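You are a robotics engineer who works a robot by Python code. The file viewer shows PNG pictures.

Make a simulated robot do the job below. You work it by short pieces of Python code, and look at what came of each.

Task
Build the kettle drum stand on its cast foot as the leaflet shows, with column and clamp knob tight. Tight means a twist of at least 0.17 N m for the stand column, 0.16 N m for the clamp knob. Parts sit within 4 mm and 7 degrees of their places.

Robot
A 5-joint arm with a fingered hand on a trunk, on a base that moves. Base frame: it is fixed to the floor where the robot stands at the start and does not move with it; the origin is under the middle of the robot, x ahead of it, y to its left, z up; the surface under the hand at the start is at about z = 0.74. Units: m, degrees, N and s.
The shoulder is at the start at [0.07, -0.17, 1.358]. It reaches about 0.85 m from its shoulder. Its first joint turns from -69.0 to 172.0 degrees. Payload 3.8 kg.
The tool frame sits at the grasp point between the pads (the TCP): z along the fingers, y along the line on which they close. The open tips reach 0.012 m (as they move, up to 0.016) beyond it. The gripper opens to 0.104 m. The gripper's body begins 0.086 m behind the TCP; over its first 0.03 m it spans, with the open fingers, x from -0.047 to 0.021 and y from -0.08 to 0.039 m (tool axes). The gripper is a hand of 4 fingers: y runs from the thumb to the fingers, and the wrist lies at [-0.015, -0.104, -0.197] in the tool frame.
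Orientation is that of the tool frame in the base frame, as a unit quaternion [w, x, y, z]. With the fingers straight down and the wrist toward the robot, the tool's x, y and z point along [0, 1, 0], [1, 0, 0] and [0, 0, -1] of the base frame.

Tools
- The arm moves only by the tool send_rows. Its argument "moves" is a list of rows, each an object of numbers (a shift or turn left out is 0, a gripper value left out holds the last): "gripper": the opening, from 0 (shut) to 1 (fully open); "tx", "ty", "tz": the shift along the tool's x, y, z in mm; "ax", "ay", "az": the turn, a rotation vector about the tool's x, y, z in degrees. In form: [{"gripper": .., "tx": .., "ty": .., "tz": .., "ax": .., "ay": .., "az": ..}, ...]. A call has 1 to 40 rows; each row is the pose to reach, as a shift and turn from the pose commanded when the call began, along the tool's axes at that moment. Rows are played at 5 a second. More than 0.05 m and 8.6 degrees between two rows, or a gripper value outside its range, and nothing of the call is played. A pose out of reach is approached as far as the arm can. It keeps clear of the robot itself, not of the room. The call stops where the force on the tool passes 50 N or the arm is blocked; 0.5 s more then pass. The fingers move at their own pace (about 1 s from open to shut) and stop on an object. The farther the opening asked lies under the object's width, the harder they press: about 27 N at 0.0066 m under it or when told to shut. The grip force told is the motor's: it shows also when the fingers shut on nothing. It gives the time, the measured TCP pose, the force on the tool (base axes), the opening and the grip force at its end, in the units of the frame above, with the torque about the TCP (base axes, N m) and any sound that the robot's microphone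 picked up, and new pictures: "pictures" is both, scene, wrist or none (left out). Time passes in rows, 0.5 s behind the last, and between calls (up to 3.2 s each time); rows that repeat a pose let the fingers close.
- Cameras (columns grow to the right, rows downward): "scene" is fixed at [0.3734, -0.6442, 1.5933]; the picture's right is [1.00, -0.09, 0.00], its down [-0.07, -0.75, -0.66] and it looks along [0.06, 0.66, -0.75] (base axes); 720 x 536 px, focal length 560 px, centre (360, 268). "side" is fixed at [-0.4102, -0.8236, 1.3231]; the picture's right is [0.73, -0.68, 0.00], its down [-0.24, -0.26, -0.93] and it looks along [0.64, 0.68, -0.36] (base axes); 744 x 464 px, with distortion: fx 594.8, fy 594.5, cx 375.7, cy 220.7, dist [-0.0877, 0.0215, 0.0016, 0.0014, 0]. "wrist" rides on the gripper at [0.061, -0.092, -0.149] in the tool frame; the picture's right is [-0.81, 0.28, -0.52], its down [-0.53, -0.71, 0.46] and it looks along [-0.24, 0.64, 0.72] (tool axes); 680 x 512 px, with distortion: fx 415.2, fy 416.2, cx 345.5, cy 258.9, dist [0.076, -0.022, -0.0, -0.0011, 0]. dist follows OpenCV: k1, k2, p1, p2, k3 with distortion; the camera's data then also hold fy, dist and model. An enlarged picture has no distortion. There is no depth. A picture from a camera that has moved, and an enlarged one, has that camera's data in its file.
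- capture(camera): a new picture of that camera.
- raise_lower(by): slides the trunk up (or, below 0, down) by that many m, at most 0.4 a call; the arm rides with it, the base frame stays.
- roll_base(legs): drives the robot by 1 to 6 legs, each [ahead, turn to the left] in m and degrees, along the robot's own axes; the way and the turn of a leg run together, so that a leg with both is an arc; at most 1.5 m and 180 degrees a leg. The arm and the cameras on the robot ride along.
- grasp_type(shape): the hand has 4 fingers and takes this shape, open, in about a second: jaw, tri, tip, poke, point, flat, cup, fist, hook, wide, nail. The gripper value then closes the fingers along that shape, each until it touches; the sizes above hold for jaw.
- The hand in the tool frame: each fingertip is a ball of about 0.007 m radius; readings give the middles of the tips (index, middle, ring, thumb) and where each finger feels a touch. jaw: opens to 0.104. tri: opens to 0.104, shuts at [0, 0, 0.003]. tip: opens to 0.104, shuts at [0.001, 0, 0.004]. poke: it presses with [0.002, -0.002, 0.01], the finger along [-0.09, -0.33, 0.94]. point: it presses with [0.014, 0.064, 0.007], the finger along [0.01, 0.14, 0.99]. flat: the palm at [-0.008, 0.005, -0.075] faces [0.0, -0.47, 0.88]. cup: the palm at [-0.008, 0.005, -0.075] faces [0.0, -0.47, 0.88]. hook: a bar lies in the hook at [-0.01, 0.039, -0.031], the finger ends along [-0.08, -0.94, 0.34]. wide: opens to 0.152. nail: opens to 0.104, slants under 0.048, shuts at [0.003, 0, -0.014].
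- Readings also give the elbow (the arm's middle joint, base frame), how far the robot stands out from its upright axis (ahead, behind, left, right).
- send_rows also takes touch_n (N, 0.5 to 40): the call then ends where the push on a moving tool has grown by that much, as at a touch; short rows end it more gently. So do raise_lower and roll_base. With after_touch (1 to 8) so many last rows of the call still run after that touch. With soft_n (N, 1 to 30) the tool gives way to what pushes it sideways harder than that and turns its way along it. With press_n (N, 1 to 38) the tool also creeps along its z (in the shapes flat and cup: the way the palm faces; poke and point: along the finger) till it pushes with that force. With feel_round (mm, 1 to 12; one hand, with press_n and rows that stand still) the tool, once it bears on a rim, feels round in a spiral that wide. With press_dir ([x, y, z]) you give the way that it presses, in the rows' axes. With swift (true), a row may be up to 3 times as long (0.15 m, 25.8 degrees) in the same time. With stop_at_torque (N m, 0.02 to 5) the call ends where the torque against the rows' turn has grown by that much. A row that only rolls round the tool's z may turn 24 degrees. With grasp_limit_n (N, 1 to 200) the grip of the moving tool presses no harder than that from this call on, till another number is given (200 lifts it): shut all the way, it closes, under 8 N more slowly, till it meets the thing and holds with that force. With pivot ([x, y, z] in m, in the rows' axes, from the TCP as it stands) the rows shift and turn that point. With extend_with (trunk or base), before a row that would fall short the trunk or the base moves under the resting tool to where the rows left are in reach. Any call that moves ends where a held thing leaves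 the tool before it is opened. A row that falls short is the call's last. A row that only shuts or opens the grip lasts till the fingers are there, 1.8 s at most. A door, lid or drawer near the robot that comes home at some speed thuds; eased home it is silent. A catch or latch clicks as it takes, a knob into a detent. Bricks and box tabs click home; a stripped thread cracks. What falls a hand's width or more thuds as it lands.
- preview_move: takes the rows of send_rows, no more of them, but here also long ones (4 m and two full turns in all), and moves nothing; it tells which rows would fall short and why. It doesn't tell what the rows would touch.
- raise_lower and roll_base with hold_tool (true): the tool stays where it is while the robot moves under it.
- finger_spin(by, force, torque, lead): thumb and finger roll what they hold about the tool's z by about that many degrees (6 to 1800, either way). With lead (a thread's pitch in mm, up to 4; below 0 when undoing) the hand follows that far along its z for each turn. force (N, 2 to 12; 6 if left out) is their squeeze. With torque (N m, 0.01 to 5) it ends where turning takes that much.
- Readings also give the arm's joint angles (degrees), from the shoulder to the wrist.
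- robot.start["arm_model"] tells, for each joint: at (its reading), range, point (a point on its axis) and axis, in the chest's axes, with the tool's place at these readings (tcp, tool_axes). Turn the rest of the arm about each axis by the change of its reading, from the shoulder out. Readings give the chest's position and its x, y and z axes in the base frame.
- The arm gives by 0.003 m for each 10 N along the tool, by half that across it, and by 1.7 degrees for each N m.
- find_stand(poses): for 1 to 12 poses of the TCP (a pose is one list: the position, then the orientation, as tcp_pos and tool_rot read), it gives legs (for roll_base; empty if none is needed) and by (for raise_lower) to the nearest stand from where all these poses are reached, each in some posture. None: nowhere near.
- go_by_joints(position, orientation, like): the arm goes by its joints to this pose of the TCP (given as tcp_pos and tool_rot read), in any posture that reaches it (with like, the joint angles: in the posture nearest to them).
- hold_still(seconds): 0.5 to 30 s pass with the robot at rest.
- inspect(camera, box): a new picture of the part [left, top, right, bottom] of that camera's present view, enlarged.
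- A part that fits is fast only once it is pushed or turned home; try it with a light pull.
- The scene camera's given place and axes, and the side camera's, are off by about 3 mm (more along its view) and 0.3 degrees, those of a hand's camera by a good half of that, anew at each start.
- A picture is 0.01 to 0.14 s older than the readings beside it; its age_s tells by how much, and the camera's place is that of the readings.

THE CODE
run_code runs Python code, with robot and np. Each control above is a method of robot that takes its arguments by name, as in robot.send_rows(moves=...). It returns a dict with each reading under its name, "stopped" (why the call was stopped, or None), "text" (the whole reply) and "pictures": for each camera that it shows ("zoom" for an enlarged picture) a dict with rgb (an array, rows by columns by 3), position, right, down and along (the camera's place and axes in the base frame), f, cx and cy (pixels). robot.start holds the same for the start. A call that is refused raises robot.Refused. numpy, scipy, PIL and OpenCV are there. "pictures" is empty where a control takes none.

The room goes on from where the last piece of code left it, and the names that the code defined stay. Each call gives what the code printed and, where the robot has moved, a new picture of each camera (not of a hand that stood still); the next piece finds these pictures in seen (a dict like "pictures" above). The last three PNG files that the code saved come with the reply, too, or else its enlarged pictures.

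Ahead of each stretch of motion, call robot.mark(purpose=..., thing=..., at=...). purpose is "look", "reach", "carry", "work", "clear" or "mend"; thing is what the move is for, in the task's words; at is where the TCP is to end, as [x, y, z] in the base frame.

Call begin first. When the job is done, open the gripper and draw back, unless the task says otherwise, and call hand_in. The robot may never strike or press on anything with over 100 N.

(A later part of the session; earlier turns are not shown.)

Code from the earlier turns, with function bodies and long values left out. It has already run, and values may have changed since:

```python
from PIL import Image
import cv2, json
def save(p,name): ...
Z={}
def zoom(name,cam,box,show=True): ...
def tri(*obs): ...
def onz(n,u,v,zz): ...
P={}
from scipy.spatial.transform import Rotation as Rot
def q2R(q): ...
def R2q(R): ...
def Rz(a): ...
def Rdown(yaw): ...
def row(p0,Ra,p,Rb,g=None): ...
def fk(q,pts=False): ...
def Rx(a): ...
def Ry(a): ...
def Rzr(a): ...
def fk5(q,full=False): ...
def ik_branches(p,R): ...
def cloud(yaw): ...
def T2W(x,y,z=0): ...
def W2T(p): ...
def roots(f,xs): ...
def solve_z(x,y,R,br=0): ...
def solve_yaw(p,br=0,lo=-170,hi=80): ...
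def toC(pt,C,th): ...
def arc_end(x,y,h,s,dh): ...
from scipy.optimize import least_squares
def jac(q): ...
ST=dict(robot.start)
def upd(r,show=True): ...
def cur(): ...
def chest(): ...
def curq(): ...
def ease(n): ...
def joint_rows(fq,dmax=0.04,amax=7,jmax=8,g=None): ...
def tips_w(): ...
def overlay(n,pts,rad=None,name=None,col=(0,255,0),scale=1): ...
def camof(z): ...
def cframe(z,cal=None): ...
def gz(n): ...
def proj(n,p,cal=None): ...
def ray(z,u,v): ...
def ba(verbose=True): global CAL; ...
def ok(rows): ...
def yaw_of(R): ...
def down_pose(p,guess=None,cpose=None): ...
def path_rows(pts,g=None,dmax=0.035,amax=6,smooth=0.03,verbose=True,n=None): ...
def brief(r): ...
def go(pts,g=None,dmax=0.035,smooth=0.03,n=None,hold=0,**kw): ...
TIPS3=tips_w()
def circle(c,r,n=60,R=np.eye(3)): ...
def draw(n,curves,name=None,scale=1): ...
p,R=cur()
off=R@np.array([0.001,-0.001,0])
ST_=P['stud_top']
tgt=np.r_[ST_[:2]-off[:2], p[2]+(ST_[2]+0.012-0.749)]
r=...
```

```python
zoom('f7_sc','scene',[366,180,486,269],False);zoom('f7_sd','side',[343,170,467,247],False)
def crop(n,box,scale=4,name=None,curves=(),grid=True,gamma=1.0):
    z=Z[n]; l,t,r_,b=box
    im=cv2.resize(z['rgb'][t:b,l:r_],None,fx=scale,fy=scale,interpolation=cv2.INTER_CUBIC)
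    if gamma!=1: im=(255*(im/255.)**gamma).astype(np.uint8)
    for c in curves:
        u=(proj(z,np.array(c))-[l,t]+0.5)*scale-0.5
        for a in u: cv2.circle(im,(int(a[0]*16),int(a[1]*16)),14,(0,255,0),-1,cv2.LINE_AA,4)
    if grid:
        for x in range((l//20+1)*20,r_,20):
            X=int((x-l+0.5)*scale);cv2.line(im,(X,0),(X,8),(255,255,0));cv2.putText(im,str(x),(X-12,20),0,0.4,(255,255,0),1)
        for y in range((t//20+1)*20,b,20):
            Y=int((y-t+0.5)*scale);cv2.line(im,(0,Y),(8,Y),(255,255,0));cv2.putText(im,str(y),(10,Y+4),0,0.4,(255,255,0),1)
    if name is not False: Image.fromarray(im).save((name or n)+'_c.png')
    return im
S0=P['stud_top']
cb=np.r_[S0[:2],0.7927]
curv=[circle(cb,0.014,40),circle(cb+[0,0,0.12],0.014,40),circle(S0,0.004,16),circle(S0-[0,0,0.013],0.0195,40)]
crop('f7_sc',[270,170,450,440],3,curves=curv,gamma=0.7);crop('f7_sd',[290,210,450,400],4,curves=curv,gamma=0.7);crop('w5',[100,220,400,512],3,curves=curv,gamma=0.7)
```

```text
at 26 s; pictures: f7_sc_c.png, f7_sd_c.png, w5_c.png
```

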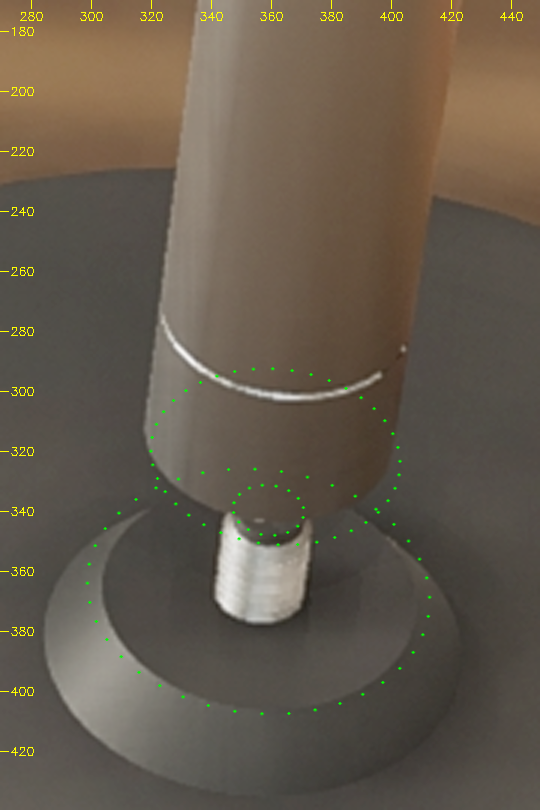

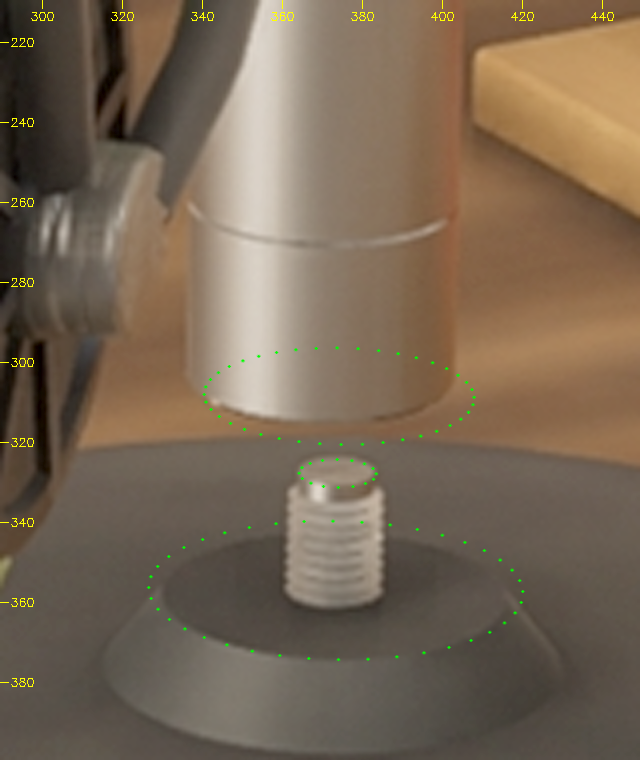

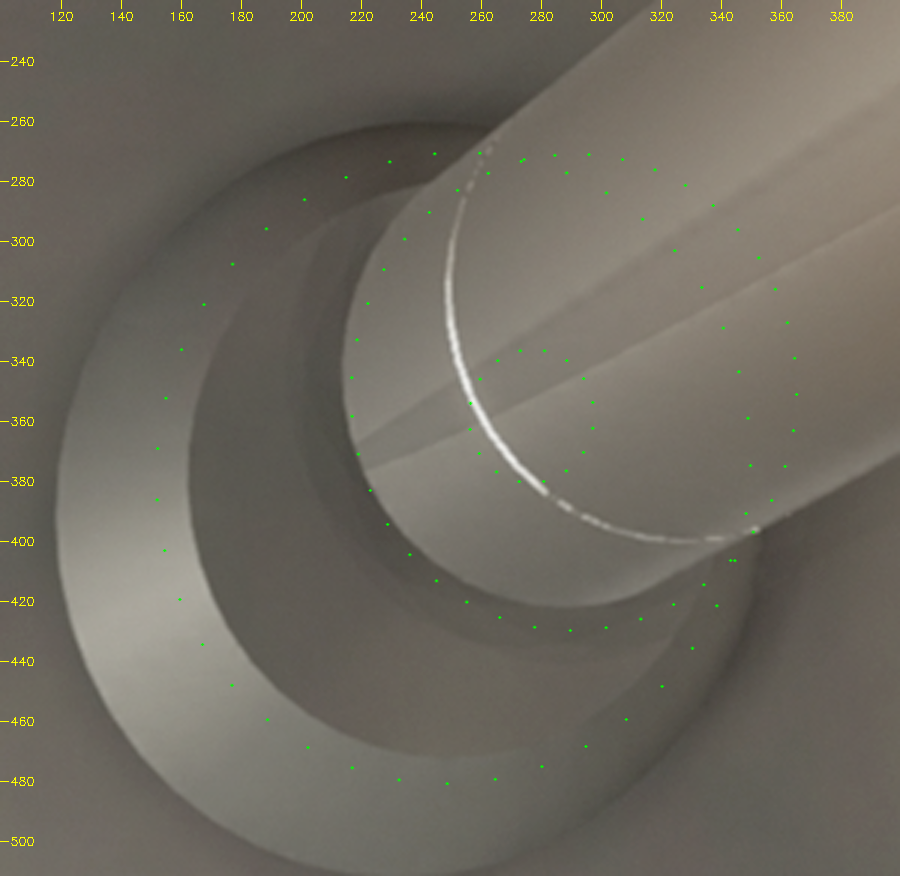

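```python
def fit_circle(obs,c0,r0,fixr=False,fixz=False):
    def res(x):
        out=[]
        c=x[:3].copy(); 
        if fixz: c[2]=c0[2]
        r_=r0 if fixr else x[3]
        C=circle(c,r_,720)
        for n,pts in obs.items():
            z=gz(n);U=proj(z,C);w=np.linalg.norm(c-z['position'])/z['f']
            T=np.roll(U,-1,0)-np.roll(U,1,0);T/=np.linalg.norm(T,axis=1)[:,None]
            for a in pts:
                i=np.argmin(np.linalg.norm(U-a,axis=1));d=np.array(a)-U[i];out.append((d[0]*T[i,1]-d[1]*T[i,0])*w*1000)
        return np.r_[out,(x-np.r_[c0,r0])*1]
    s=least_squares(res,np.r_[c0,r0],x_scale=0.001,diff_step=1e-4)
    print('fit',s.x,'rms mm',np.sqrt(np.mean(s.fun**2)).round(2));return s.x
cbo={'f7_sc':[(317.7,312),(358,343),(330,333),(388,335),(400.5,316)],'f7_sd':[(336,301),(403,302),(370,314.7),(345,311),(395,311)],'w5':[(214,342),(220,375),(245,408),(285,422),(232,291)]}
bo={'f7_sc':[(303.5,365),(356,406),(408.5,368),(315,391)],'f7_sd':[(329.5,357),(373,374),(416,358)],'w5':[(162.5,378),(248,472),(185,440),(190,305),(320,435)]}
a=fit_circle(cbo,cb,0.014);b=fit_circle(bo,S0-[0,0,0.013],0.018)
a2=fit_circle({k:v for k,v in cbo.items() if k!='w5'},cb,0.014);b2=fit_circle({k:v for k,v in bo.items() if k!='w5'},S0-[0,0,0.013],0.018)
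print(b-a,b2-a2)
p,R=cur()
top=onz('w5',628,113,a[2]+0.12);print('top',top,R.T@(top-p),R.T@(a[:3]-p), tri(('f6_sc',347,110),('w5',628,113)))
```

```text
fit [0.5874 0.1371 0.795  0.0139] rms mm 0.17
fit [0.5884 0.1355 0.7703 0.0179] rms mm 0.28
fit [0.5875 0.1376 0.7948 0.014 ] rms mm 0.1
fit [0.5883 0.1357 0.7703 0.0181] rms mm 0.18
[ 0.001  -0.0016 -0.0247  0.0041] [ 0.0007 -0.0019 -0.0245  0.0041]
top [0.5882 0.1385 0.915 ] [ 0.0034 -0.0015 -0.0081] [ 0.0026 -0.0029  0.1119] (array([0.5894, 0.1385, 0.9139]), [0.3, 0.3])
at 26 s; pictures: none, as the robot has not moved
```

```python
STUD=np.array([0.5883,0.1356,0.784]);BOSS_Z=0.7703
p,R=cur()
tgt=p+[0.0009,-0.0017,-0.008]
r=go([tgt],dmax=0.004,hold=1)
zoom('f8_sc','scene',[366,180,486,269],False);zoom('f8_sd','side',[343,170,467,247],False)
cb=np.r_[STUD[:2],0.795+cur()[0][2]-p[2]]
curv=[circle(cb,0.014,40),circle(STUD,0.004,16)]
crop('f8_sc',[290,250,430,400],4,curves=curv,gamma=0.7);crop('f8_sd',[310,250,440,380],5,curves=curv,gamma=0.7)
print(tgt,cb)
```

```text
3 rows; end yaw 30.1 q [ 12.  -1. 118. -94.  -1.]
t 26.7 stopped: None tcp [0.592  0.1343 0.9002] yaw 30.0 z-axis [-0.007 -0.    -1.   ] F [0.2, 0.3, -2.0] T [0.04, -0.01, 0.0] w 0.0175 gf 19.8
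    fingertips: [[0.0004, 0.0157, 0.0035], [-0.0091, -0.0015, -0.0593], [-0.0251, -0.0038, -0.0659], [-0.0002, -0.0191, 0.0033]]
    touch: [[0.0009, 0.0122, 0.0051], -, -, [0.0, -0.0151, 0.003]]
    joint angles: [12.7, -0.9, 0.0, 118.6, 0.0, -94.6, -1.3]
    joints allow a turn about the tool's z of: [0.0, 0.0]
[0.5921 0.1346 0.8989] [0.5883 0.1356 0.7883]
at 27 s; pictures: scene, wrist, side, f8_sc_c.png, f8_sd_c.png
```

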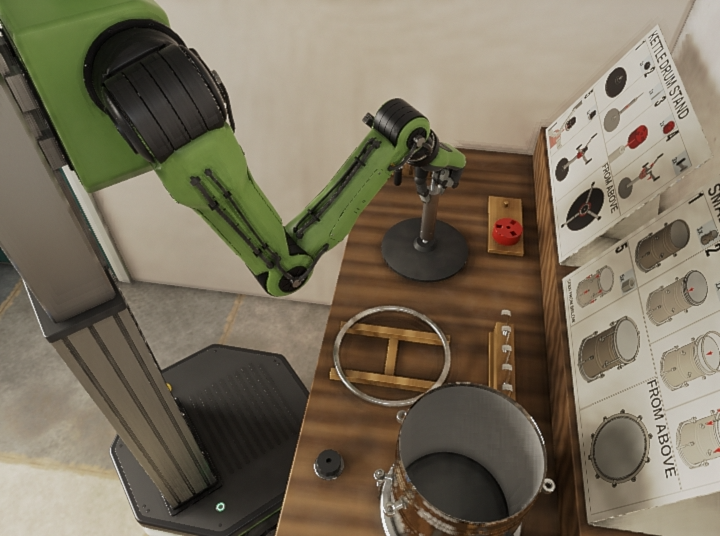

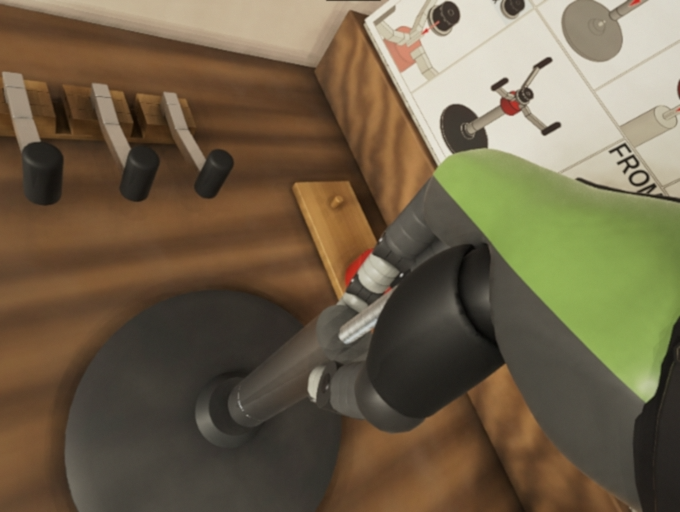

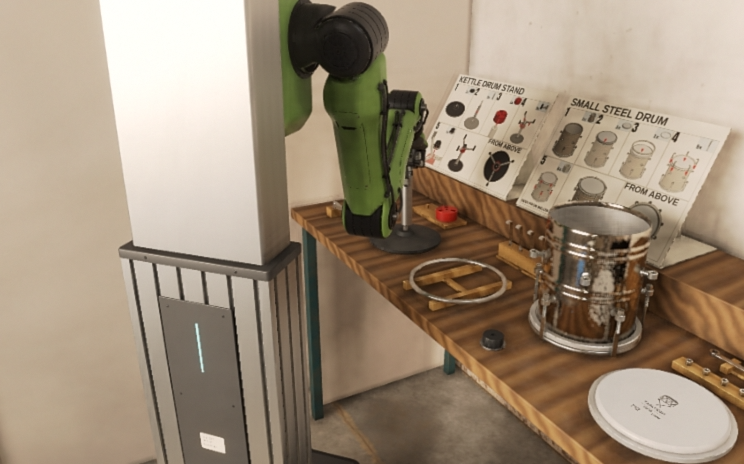

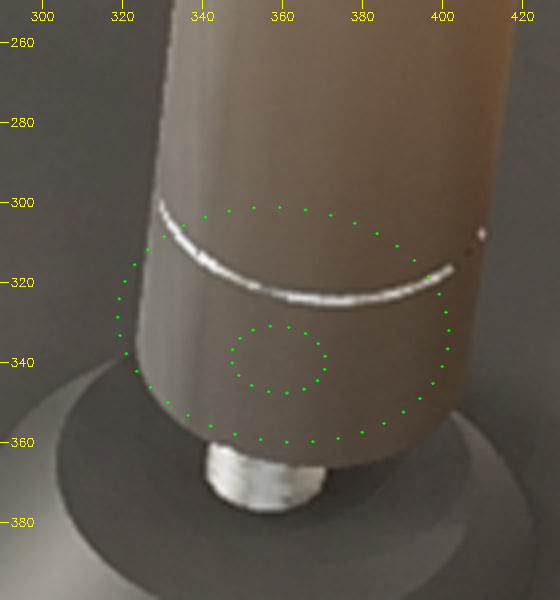

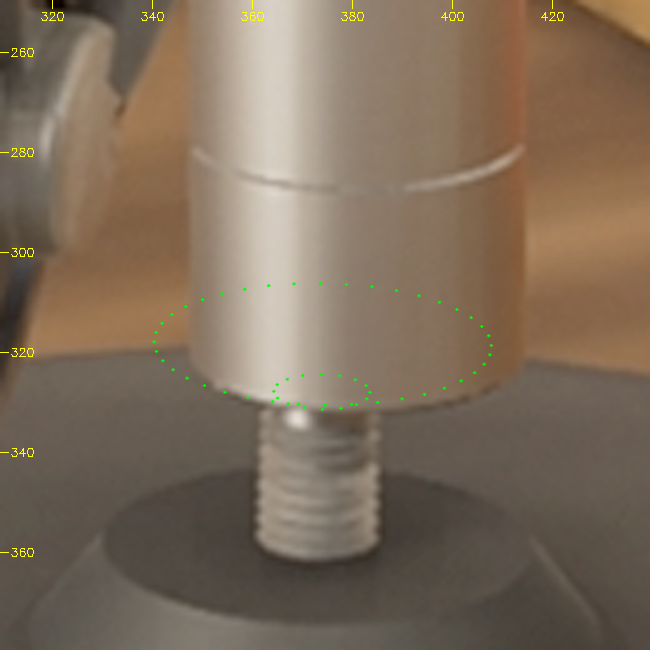

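```python
from scipy.ndimage import map_coordinates, gaussian_filter
def edge_pts(n,curve,rng=6,closed=True,sigma=0.8,mask=None):
    z=gz(n);im=z['rgb'].astype(float);U=proj(z,np.array(curve))
    T=(np.roll(U,-1,0)-np.roll(U,1,0)) if closed else np.gradient(U,axis=0)
    T/=np.linalg.norm(T,axis=1)[:,None];N=np.c_[T[:,1],-T[:,0]]
    if '_g' not in z: z['_g']=[gaussian_filter(im[...,c],sigma) for c in range(3)]
    s=np.arange(-rng,rng+.01,0.25);out=[]
    for i,(u,nn,tt) in enumerate(zip(U,N,T)):
        if mask is not None and not mask[i]: continue
        pr=0
        for k in (-1,0,1):
            xy=u+s[:,None]*nn+k*tt
            pr=pr+np.array([map_coordinates(g,[xy[:,1],xy[:,0]],order=1,mode='nearest') for g in z['_g']])
        gr=np.linalg.norm(np.gradient(pr/3,0.25,axis=1),axis=0);j=np.argmax(gr)
        out.append((*(u+s[j]*nn),gr[j],s[j]))
    return np.array(out)
zoom('f9_sc','scene',[366,170,486,259],False);zoom('f9_sd','side',[343,170,467,247],False);zoom('w6','wrist',[190,290,400,448],False)
print(np.abs(Z['f9_sd']['rgb'].astype(int)-Z['f8_sd']['rgb']).mean())
cb=np.array([0.590,0.1334,0.788])
curv=[circle(cb,0.014,40),circle(cb+[0,0,0.12],0.014,40),circle(cb+[0,0,0.12],0.004,16)]
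crop('f9_sc',[280,60,460,440],2,curves=curv,gamma=0.7);crop('f9_sd',[310,0,460,380],2,curves=curv,gamma=0.7);crop('w6',[0,0,680,512],2,curves=curv,gamma=0.7)
```

```text
0.7996371161693743
at 27 s; pictures: f9_sc_c.png, f9_sd_c.png, w6_c.png
```

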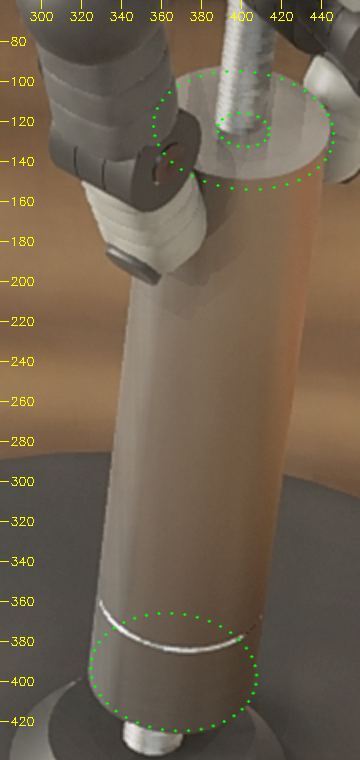

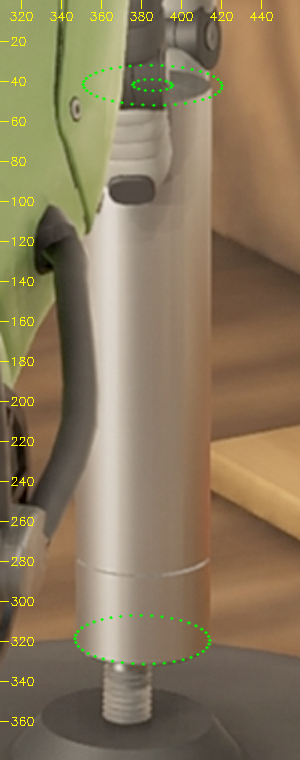

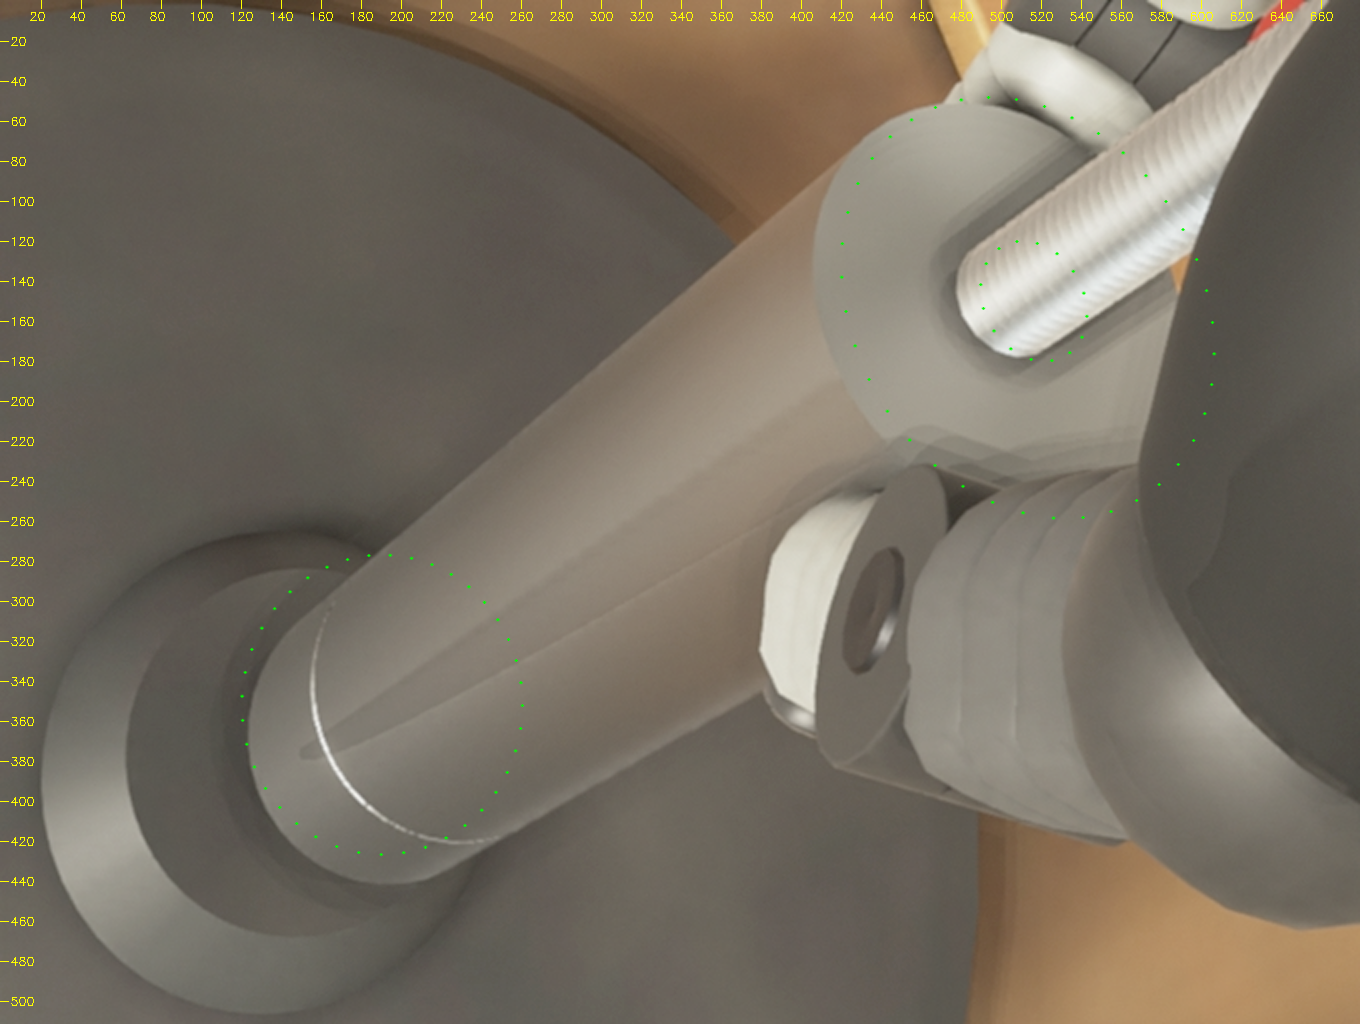

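```python
bc=np.r_[STUD[:2],BOSS_Z]
for n in ['w5','w6']:
    U=proj(n,circle(bc,0.018,360));print(n,U.min(0),U.max(0))
U=proj('w6',circle(cb,0.014,360));print(U.min(0),U.max(0))
zoom('f10_sc','scene',[366,170,486,259],False);zoom('f10_sd','side',[343,170,467,247],False);zoom('w7','wrist',[190,290,400,448],False)
for a_,b_ in [('f9_sc','f10_sc'),('f9_sd','f10_sd'),('w6','w7')]:
    print(np.abs(cv2.GaussianBlur(Z[a_]['rgb'],(0,0),2).astype(int)-cv2.GaussianBlur(Z[b_]['rgb'],(0,0),2)).max())
print(fit_circle({'w6':[(123.5,366),(192,441.5),(145,416),(133,325),(225,433)]},cb,0.014,fixr=True,fixz=True))
print(fit_circle({'w6':[(62,378),(145,467),(150,283),(85,430),(85,313)]},bc,0.018,fixr=True,fixz=True))
print(fit_circle({'f8_sc':[(323.5,335),(368,366),(335,354.5),(395,359),(406.5,338)],'f8_sd':[(347.3,319),(414.3,319),(381,331.7),(356,328),(405,328)]},cb,0.014,fixr=True))
```

```text
w5 [158.7751 278.1751] [341.1884 471.9279]
w6 [ 58.7584 274.6952] [234.1491 459.8518]
[120.4608 276.9885] [260.7268 426.7887]
2
2
18
fit [0.5893 0.131  0.788  0.014 ] rms mm 0.2
[0.5893 0.131  0.788  0.014 ]
fit [0.5885 0.134  0.7703 0.018 ] rms mm 0.35
[0.5885 0.134  0.7703 0.018 ]
fit [0.5895 0.1329 0.7882 0.014 ] rms mm 0.1
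[0.5895 0.1329 0.7882 0.014 ]
at 27 s; pictures: 109_zoom.png, 110_zoom.png, 111_zoom.png
```

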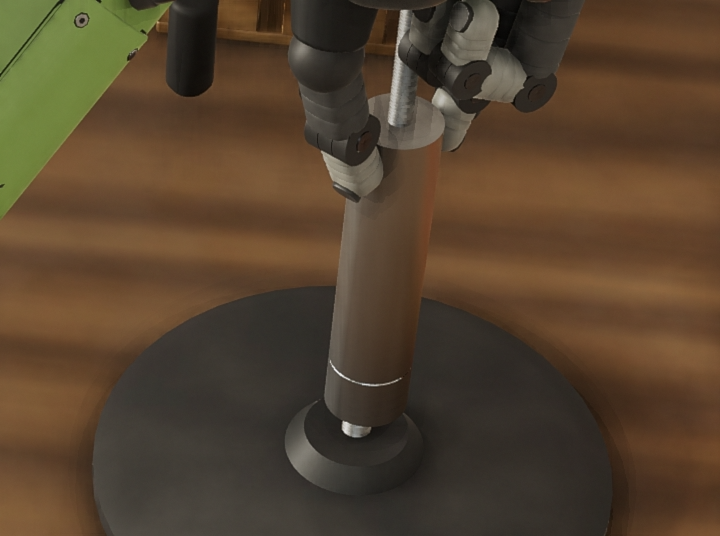

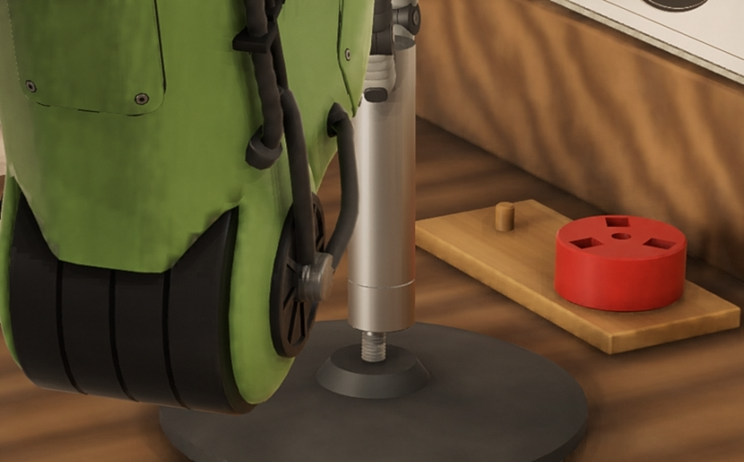

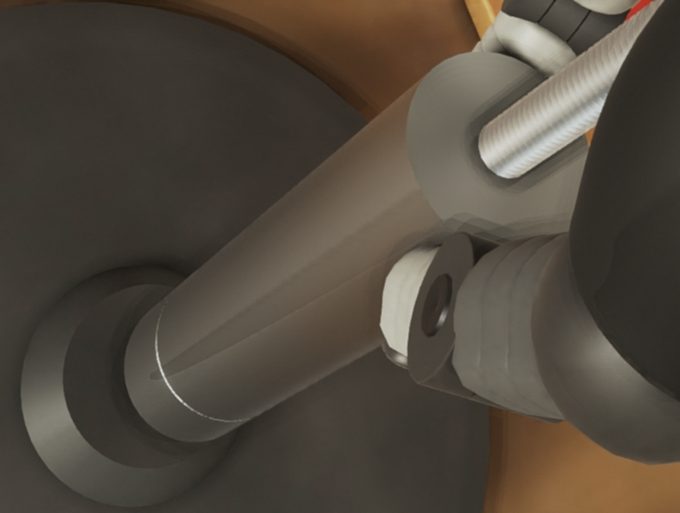

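```python
def col_measure(guess):
    zoom('m_sc','scene',[366,180,486,269],False);zoom('m_sd','side',[343,170,467,247],False)
    c=np.array(guess,float)
    for rng in (9,4,2):
        obs={}
        for n in ('m_sc','m_sd'):
            C=circle(c,0.014,72);o,_=cframe(Z[n]);d=(o-c)[:2];d/=np.linalg.norm(d)
            dd=((C-c)[:,:2]/0.014)@d
            e=edge_pts(n,C,rng,mask=(dd>-0.02)&(dd<0.85)); 
            e=e[e[:,2]>0.8];m=np.median(np.abs(e[:,3]))
            e=e[np.abs(e[:,3])<max(1.5,3*m)]
            obs[n]=e[:,:2]
        c=fit_circle(obs,c,0.014,fixr=True)[:3]
    curv=[circle(c,0.014,40)]
    a=crop('m_sc',[290,260,430,400],4,name=False,curves=curv,gamma=0.7);b=crop('m_sd',[300,250,440,390],4,name=False,curves=curv,gamma=0.7)
    Image.fromarray(np.hstack([a,b])).save('m.png')
    print('column end - stud (mm)',(c-STUD)*1000)
    return c
p,R=cur()
r=go([p+[-0.0007,0.002,-0.002]],n=2,hold=1)
c=col_measure([0.5885,0.1355,0.7862])
```

```text
2 rows; end yaw 30.5 q [ 12.  -1. 118. -94.  -2.]
t 27.6 stopped: None tcp [0.589  0.1355 0.8981] yaw 30.8 z-axis [ 0.003  0.001 -1.   ] F [-0.7, 0.1, -2.2] T [-0.02, -0.04, 0.03] w 0.0175 gf 20.4
    fingertips: [[0.0004, 0.0157, 0.0035], [-0.0091, -0.0015, -0.0593], [-0.0251, -0.0038, -0.0659], [-0.0002, -0.0191, 0.0033]]
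    touch: [[0.0003, 0.0124, 0.0045], -, -, [-0.0014, -0.0145, 0.003]]
    joint angles: [12.2, -1.2, 0.0, 118.7, 0.0, -93.8, -2.1]
    joints allow a turn about the tool's z of: [0.0, 0.0]
fit [0.589  0.1334 0.7864 0.014 ] rms mm 0.22
fit [0.589  0.1334 0.7863 0.014 ] rms mm 0.2
fit [0.589  0.1334 0.7863 0.014 ] rms mm 0.2
column end - stud (mm) [ 0.7214 -2.1921  2.3452]
at 28 s; pictures: scene, wrist, side, m.png
```

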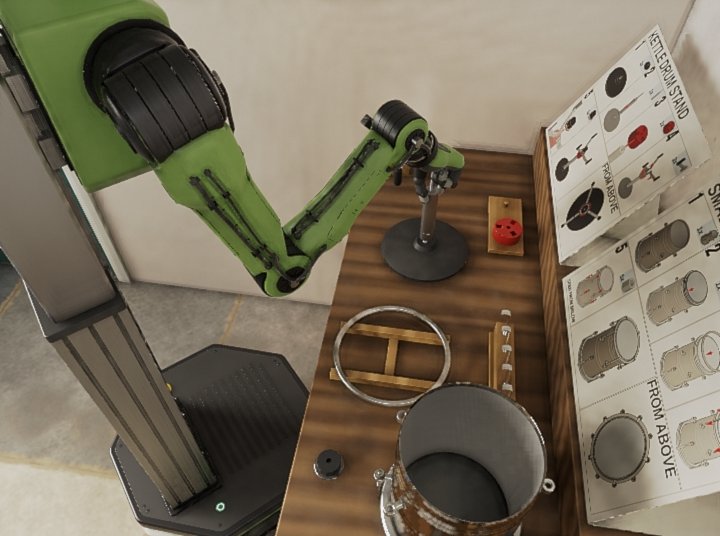

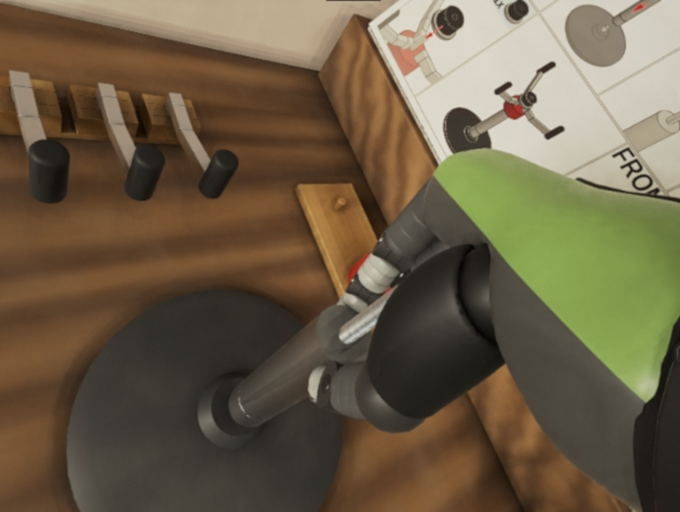

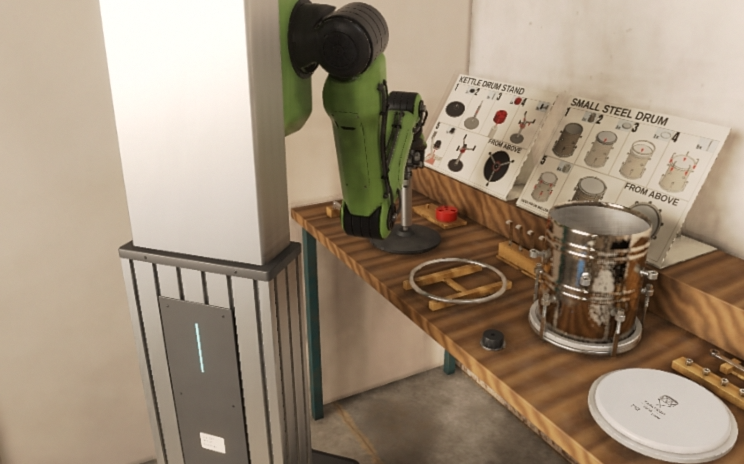

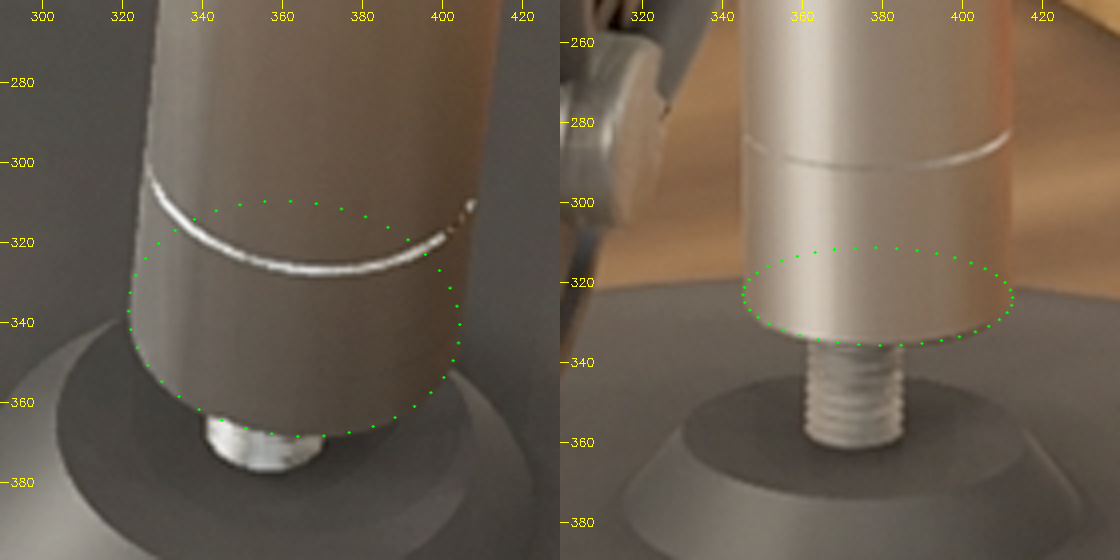

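```python
def reading(): return np.array(ST['tcp_pos'],float),q2R(ST['tool_rot'])
EST={'p':np.array([0.5904,0.1359,0.8981]),'R':Rdown(30.5)}
def cur(): return EST['p'].copy(),EST['R'].copy()
def blend(pp,Rp,kp=0.3,kr=0.2):
    pm,Rm=reading()
    e=Rot.from_matrix(Rm@Rp.T).as_rotvec()
    if np.linalg.norm(pm-pp)>0.005: kp=1
    if np.linalg.norm(e)>np.radians(1.5): kr=1
    EST['p']=pp+kp*(pm-pp);EST['R']=Rot.from_rotvec(kr*e).as_matrix()@Rp
def apply_row(p,R,r_):
    return p+R@np.array([r_.get(k,0) for k in('tx','ty','tz')])/1000, R@Rot.from_rotvec([r_.get(k,0) for k in('ax','ay','az')],degrees=True).as_matrix()
def brief(r):
    upd(r,False)
    p,R=reading()
    print('t',r.get('time'),'stopped:',r['stopped'],'| tcp',p,'yaw',round(yaw_of(R),1),'z-axis',R[:,2].round(3),'F',r.get('contact_force'),'T',r.get('wrist_torque'),'w',r.get('grip_width'),'gf',r.get('gripper_force'))
    for l in r['text'].split('\n'):
        if not l.startswith(('time','tcp_pos','tool_rot','contact_force','wrist_torque','grip_width','gripper_force','shape','elbow','trunk travel','robot x','stands out','chest','joints allow')): print('   ',l)
    return r
def send(rows,**kw):
    p,R=cur()
    if not ok(rows): return None
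    r=brief(robot.send_rows(moves=rows,**kw))
    pp,Rp=apply_row(p,R,rows[-1])
    if r['stopped'] or 'press_n' in kw:
        pm,_=reading(); pp=np.r_[pp[:2],pm[2]]
    blend(pp,Rp); return r
def go(pts,g=None,dmax=0.035,smooth=0.03,n=None,hold=0,**kw):
    rows=path_rows(pts,g,dmax,smooth=smooth,n=n)
    rows+= [dict(rows[-1]) for _ in range(hold)]
    return send(rows,**kw)
def nudge_rows(d,n=2,follow=True,dyaw=0):
    p,R=cur();d=np.array(d,float);rows=[]
    y0=down_pose(p)[0] if follow else 0
    for t in (np.arange(n)+1)/n:
        dy=(down_pose(p+d*t,y0)[0]-y0) if follow else 0
        rows.append(row(p,R,p+d*t,Rz(dy+dyaw*t)@R))
    return rows
def nudge(d,n=2,hold=0,follow=True,dyaw=0,**kw):
    rows=nudge_rows(d,n,follow,dyaw); rows+=[dict(rows[-1]) for _ in range(hold)]
    return send(rows,**kw)
r=nudge([-0.0007,0.0022,-0.0008],n=2)
c=col_measure([0.5885,0.1355,0.7855])
```

```text
t 28.4 stopped: None | tcp [0.5882 0.1375 0.8987] yaw 31.0 z-axis [ 0.001  0.002 -1.   ] F [0.2, 0.7, -1.4] T [0.01, -0.02, -0.01] w 0.0175 gf 19.7
    fingertips: [[0.0004, 0.0157, 0.0035], [-0.0091, -0.0015, -0.0593], [-0.0251, -0.0038, -0.0659], [-0.0001, -0.0203, 0.0034]]
    touch: [[0.0001, 0.0126, 0.0034], -, -, [-0.0003, -0.0146, 0.0029]]
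    joint angles: [12.1, -1.5, 0.0, 118.6, 0.0, -93.6, -2.5]
fit [0.5876 0.1365 0.7853 0.014 ] rms mm 0.39
fit [0.5876 0.1364 0.7853 0.014 ] rms mm 0.12
fit [0.5876 0.1365 0.7852 0.014 ] rms mm 0.13
column end - stud (mm) [-0.7113  0.867   1.2364]
at 28 s; pictures: scene, wrist, side, m.png
```

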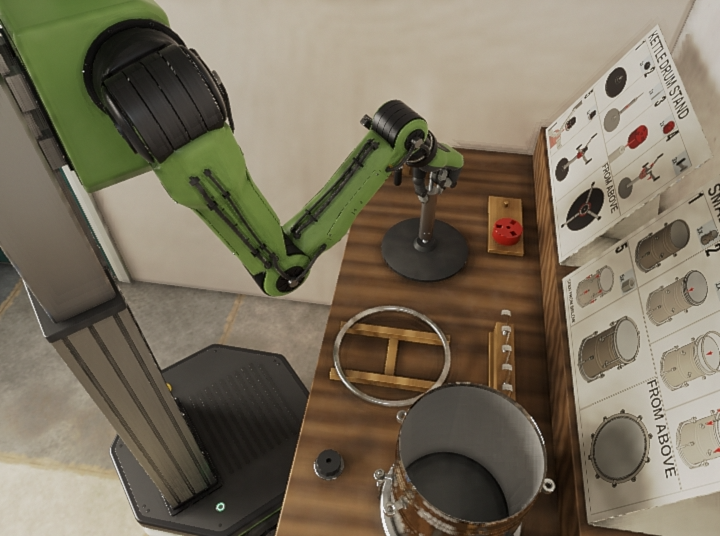

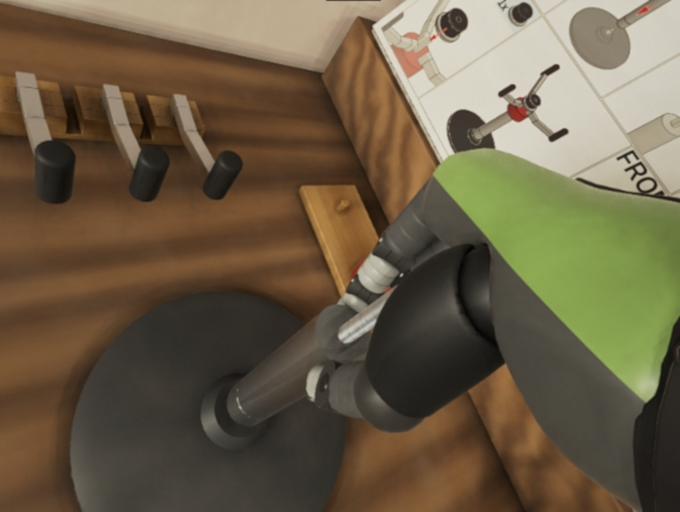

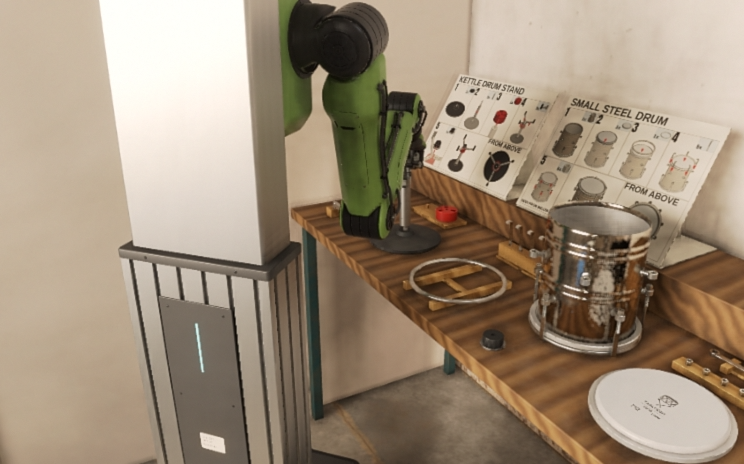

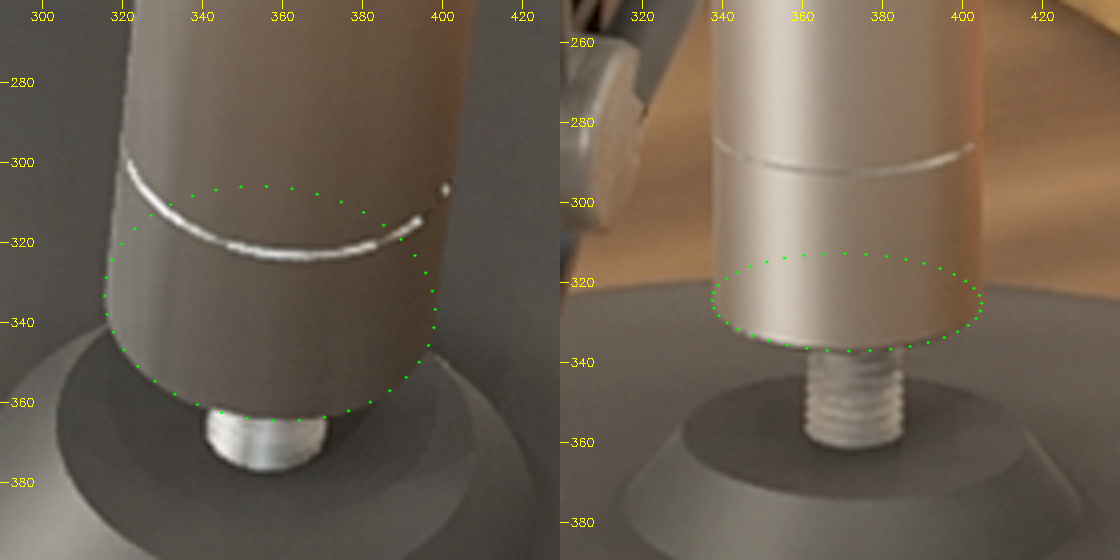

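```python
p,R=cur()
rows=[row(p,R,p+[0.0004,-0.0005,-0.001*k],R) for k in range(1,9)]
r=send(rows,touch_n=4)
c=col_measure([0.5883,0.1356,0.782])
```

```text
t 30.8 stopped: stopped in row 8: the force on the tool changed by as much as was asked; the commanded pose now lies on the row's line, as far along as the tool got | tcp [0.589  0.1369 0.8901] yaw 31.1 z-axis [-0.002  0.004 -1.   ] F [5.0, -12.6, -1.2] T [0.24, 0.1, 0.03] w 0.0169 gf 20.0
    fingertips: [[-0.0003, 0.0153, 0.0037], [-0.0091, -0.0015, -0.0593], [-0.0251, -0.0038, -0.0659], [-0.002, -0.0212, 0.0038]]
    touch: [[-0.0001, 0.0107, 0.004], [-0.0027, -0.0033, -0.0416], -, [-0.0013, -0.0158, 0.0035]]
    joint angles: [11.4, -1.6, 0.0, 117.7, 0.0, -91.9, -2.4]
    stopped in row 8: the force on the tool changed by as much as was asked; the commanded pose now lies on the row's line, as far along as the tool got
fit [0.5884 0.1354 0.7783 0.014 ] rms mm 0.79
fit [0.5886 0.136  0.7767 0.014 ] rms mm 0.44
fit [0.5882 0.1357 0.7769 0.014 ] rms mm 0.14
column end - stud (mm) [-0.0817  0.0882 -7.1058]
at 31 s; pictures: scene, wrist, side, m.png
```

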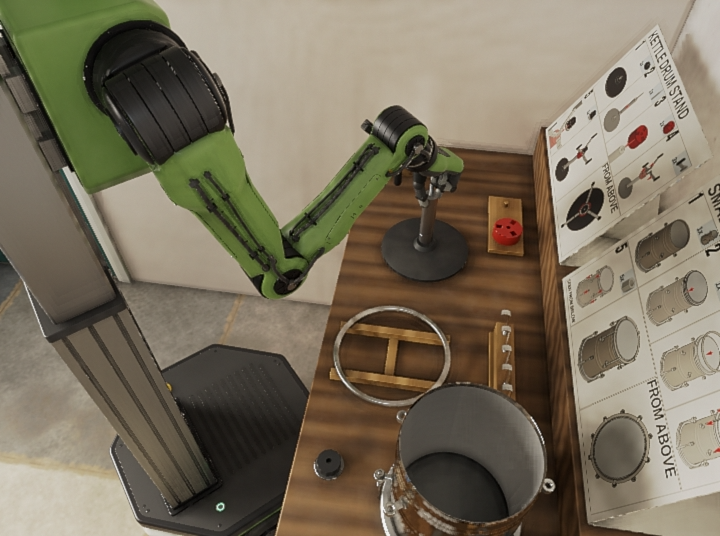

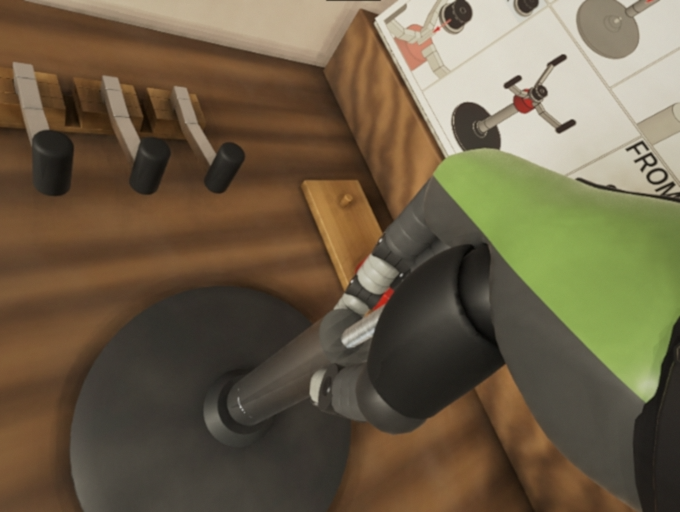

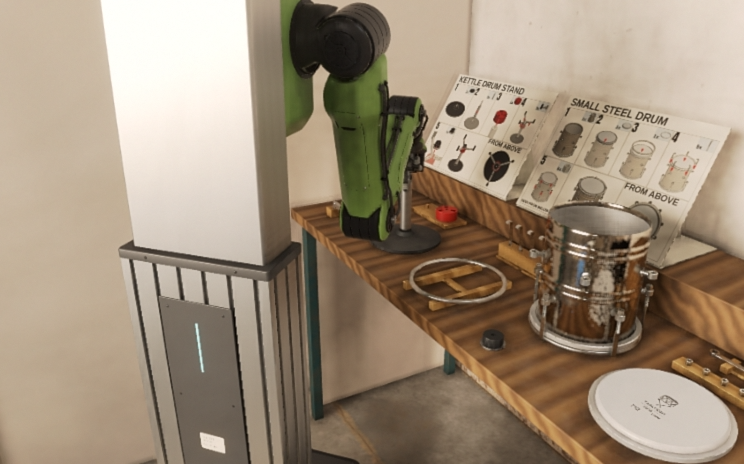

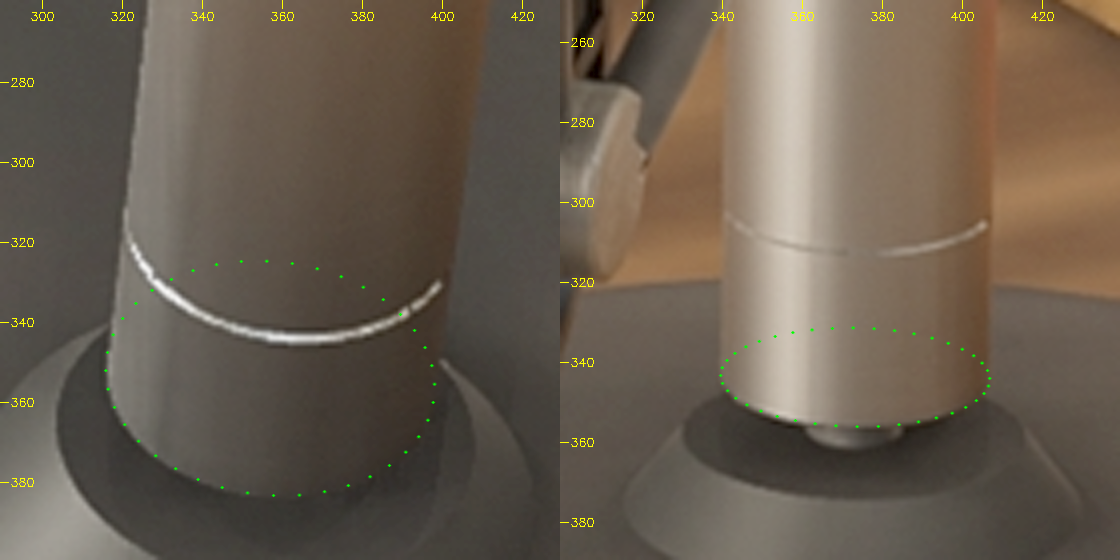

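```python
p,R=cur()
robot.mark(purpose='work',thing='stand column',at=[0.590,0.134,0.884])
r=nudge(-0.003*R[:,0]-0.0007*R[:,1],n=2,hold=2)
c=col_measure([0.5883,0.1356,0.777])
```

```text
t 31.7 stopped: None | tcp [0.5892 0.1367 0.8902] yaw 30.5 z-axis [-0.003  0.006 -1.   ] F [2.7, -7.3, -2.1] T [0.2, 0.04, 0.03] w 0.0169 gf 19.8
    mean force: [2.42, -7.86, -1.48]
    fingertips: [[-0.0003, 0.0153, 0.0037], [-0.0091, -0.0015, -0.0593], [-0.0251, -0.0038, -0.0659], [-0.002, -0.0212, 0.0038]]
    touch: [[0.0005, 0.0113, 0.0041], [-0.003, -0.0034, -0.0416], -, [-0.0015, -0.0161, 0.0027]]
    joint angles: [11.3, -1.3, 0.0, 117.8, 0.0, -91.9, -1.6]
fit [0.5882 0.1357 0.7769 0.014 ] rms mm 0.13
fit [0.5881 0.1358 0.777  0.014 ] rms mm 0.19
fit [0.5882 0.1358 0.7769 0.014 ] rms mm 0.16
column end - stud (mm) [-0.1011  0.2375 -7.0801]
at 32 s; pictures: scene, wrist, side, m.png
```

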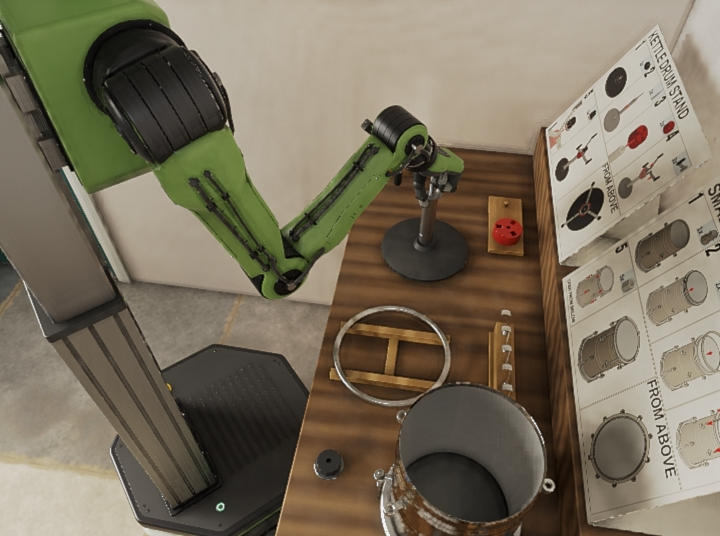

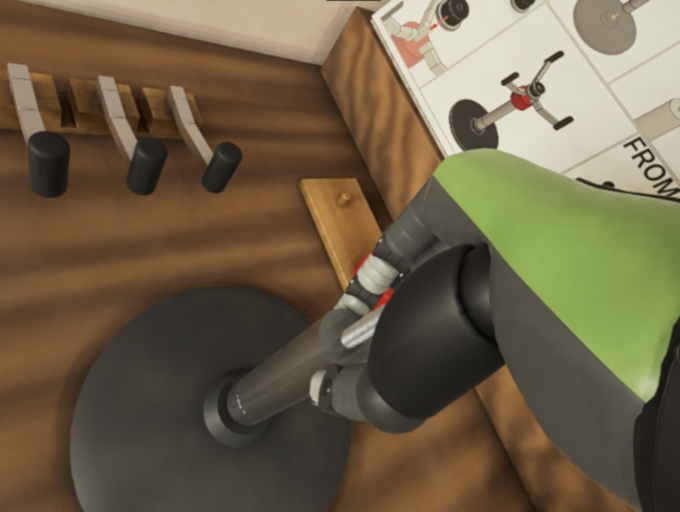

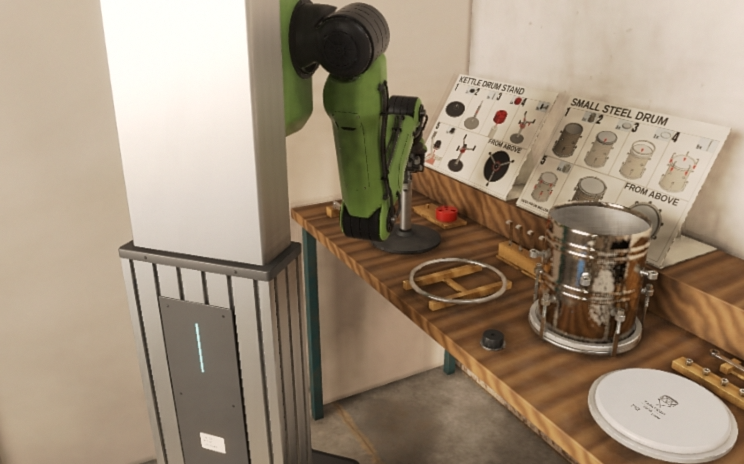

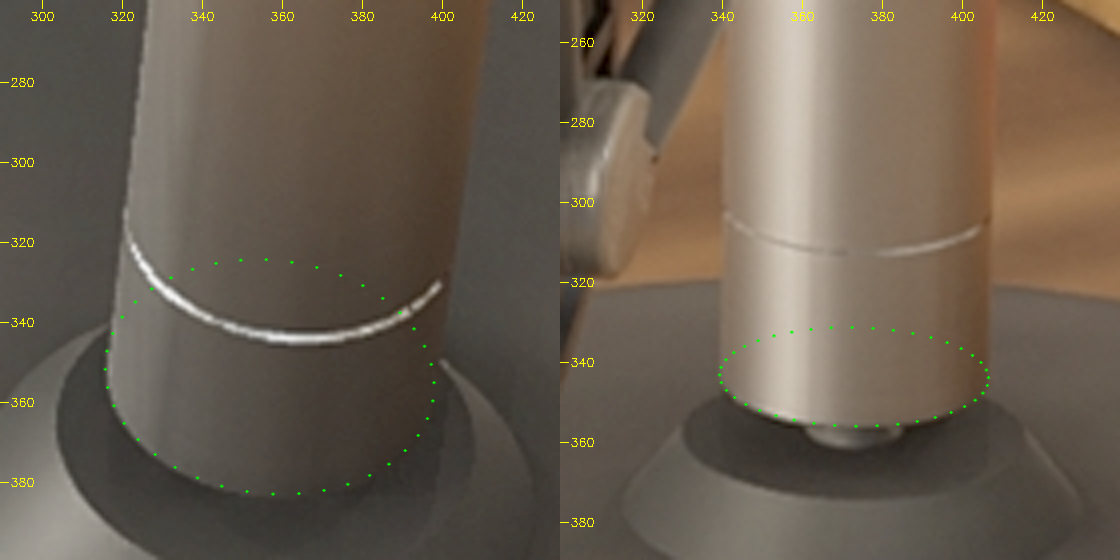

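```python
p,R=cur()
r=nudge(np.array([0.3,-0.95,0])*0.004,n=2,hold=2)
zoom('f11_sc','scene',[366,155,486,244]);zoom('w8','wrist',[190,290,400,448])
```

```text
t 32.8 stopped: None | tcp [0.5913 0.1338 0.8911] yaw 29.6 z-axis [ 0.001  0.002 -1.   ] F [-4.3, 4.8, -1.5] T [0.0, 0.03, -0.02] w 0.0169 gf 20.1
    mean force: [-4.08, 4.1, -1.97]
    fingertips: [[0.0009, 0.014, 0.0036], [-0.0091, -0.0015, -0.0593], [-0.0251, -0.0038, -0.0659], [0.0016, -0.0209, 0.003]]
    touch: [[0.002, 0.0107, 0.0038], -, -, [0.002, -0.0159, 0.0028]]
    joint angles: [11.3, -0.6, 0.0, 117.8, 0.0, -91.9, -0.7]
at 33 s; pictures: scene, wrist, side, f11_sc.png, w8.png
```

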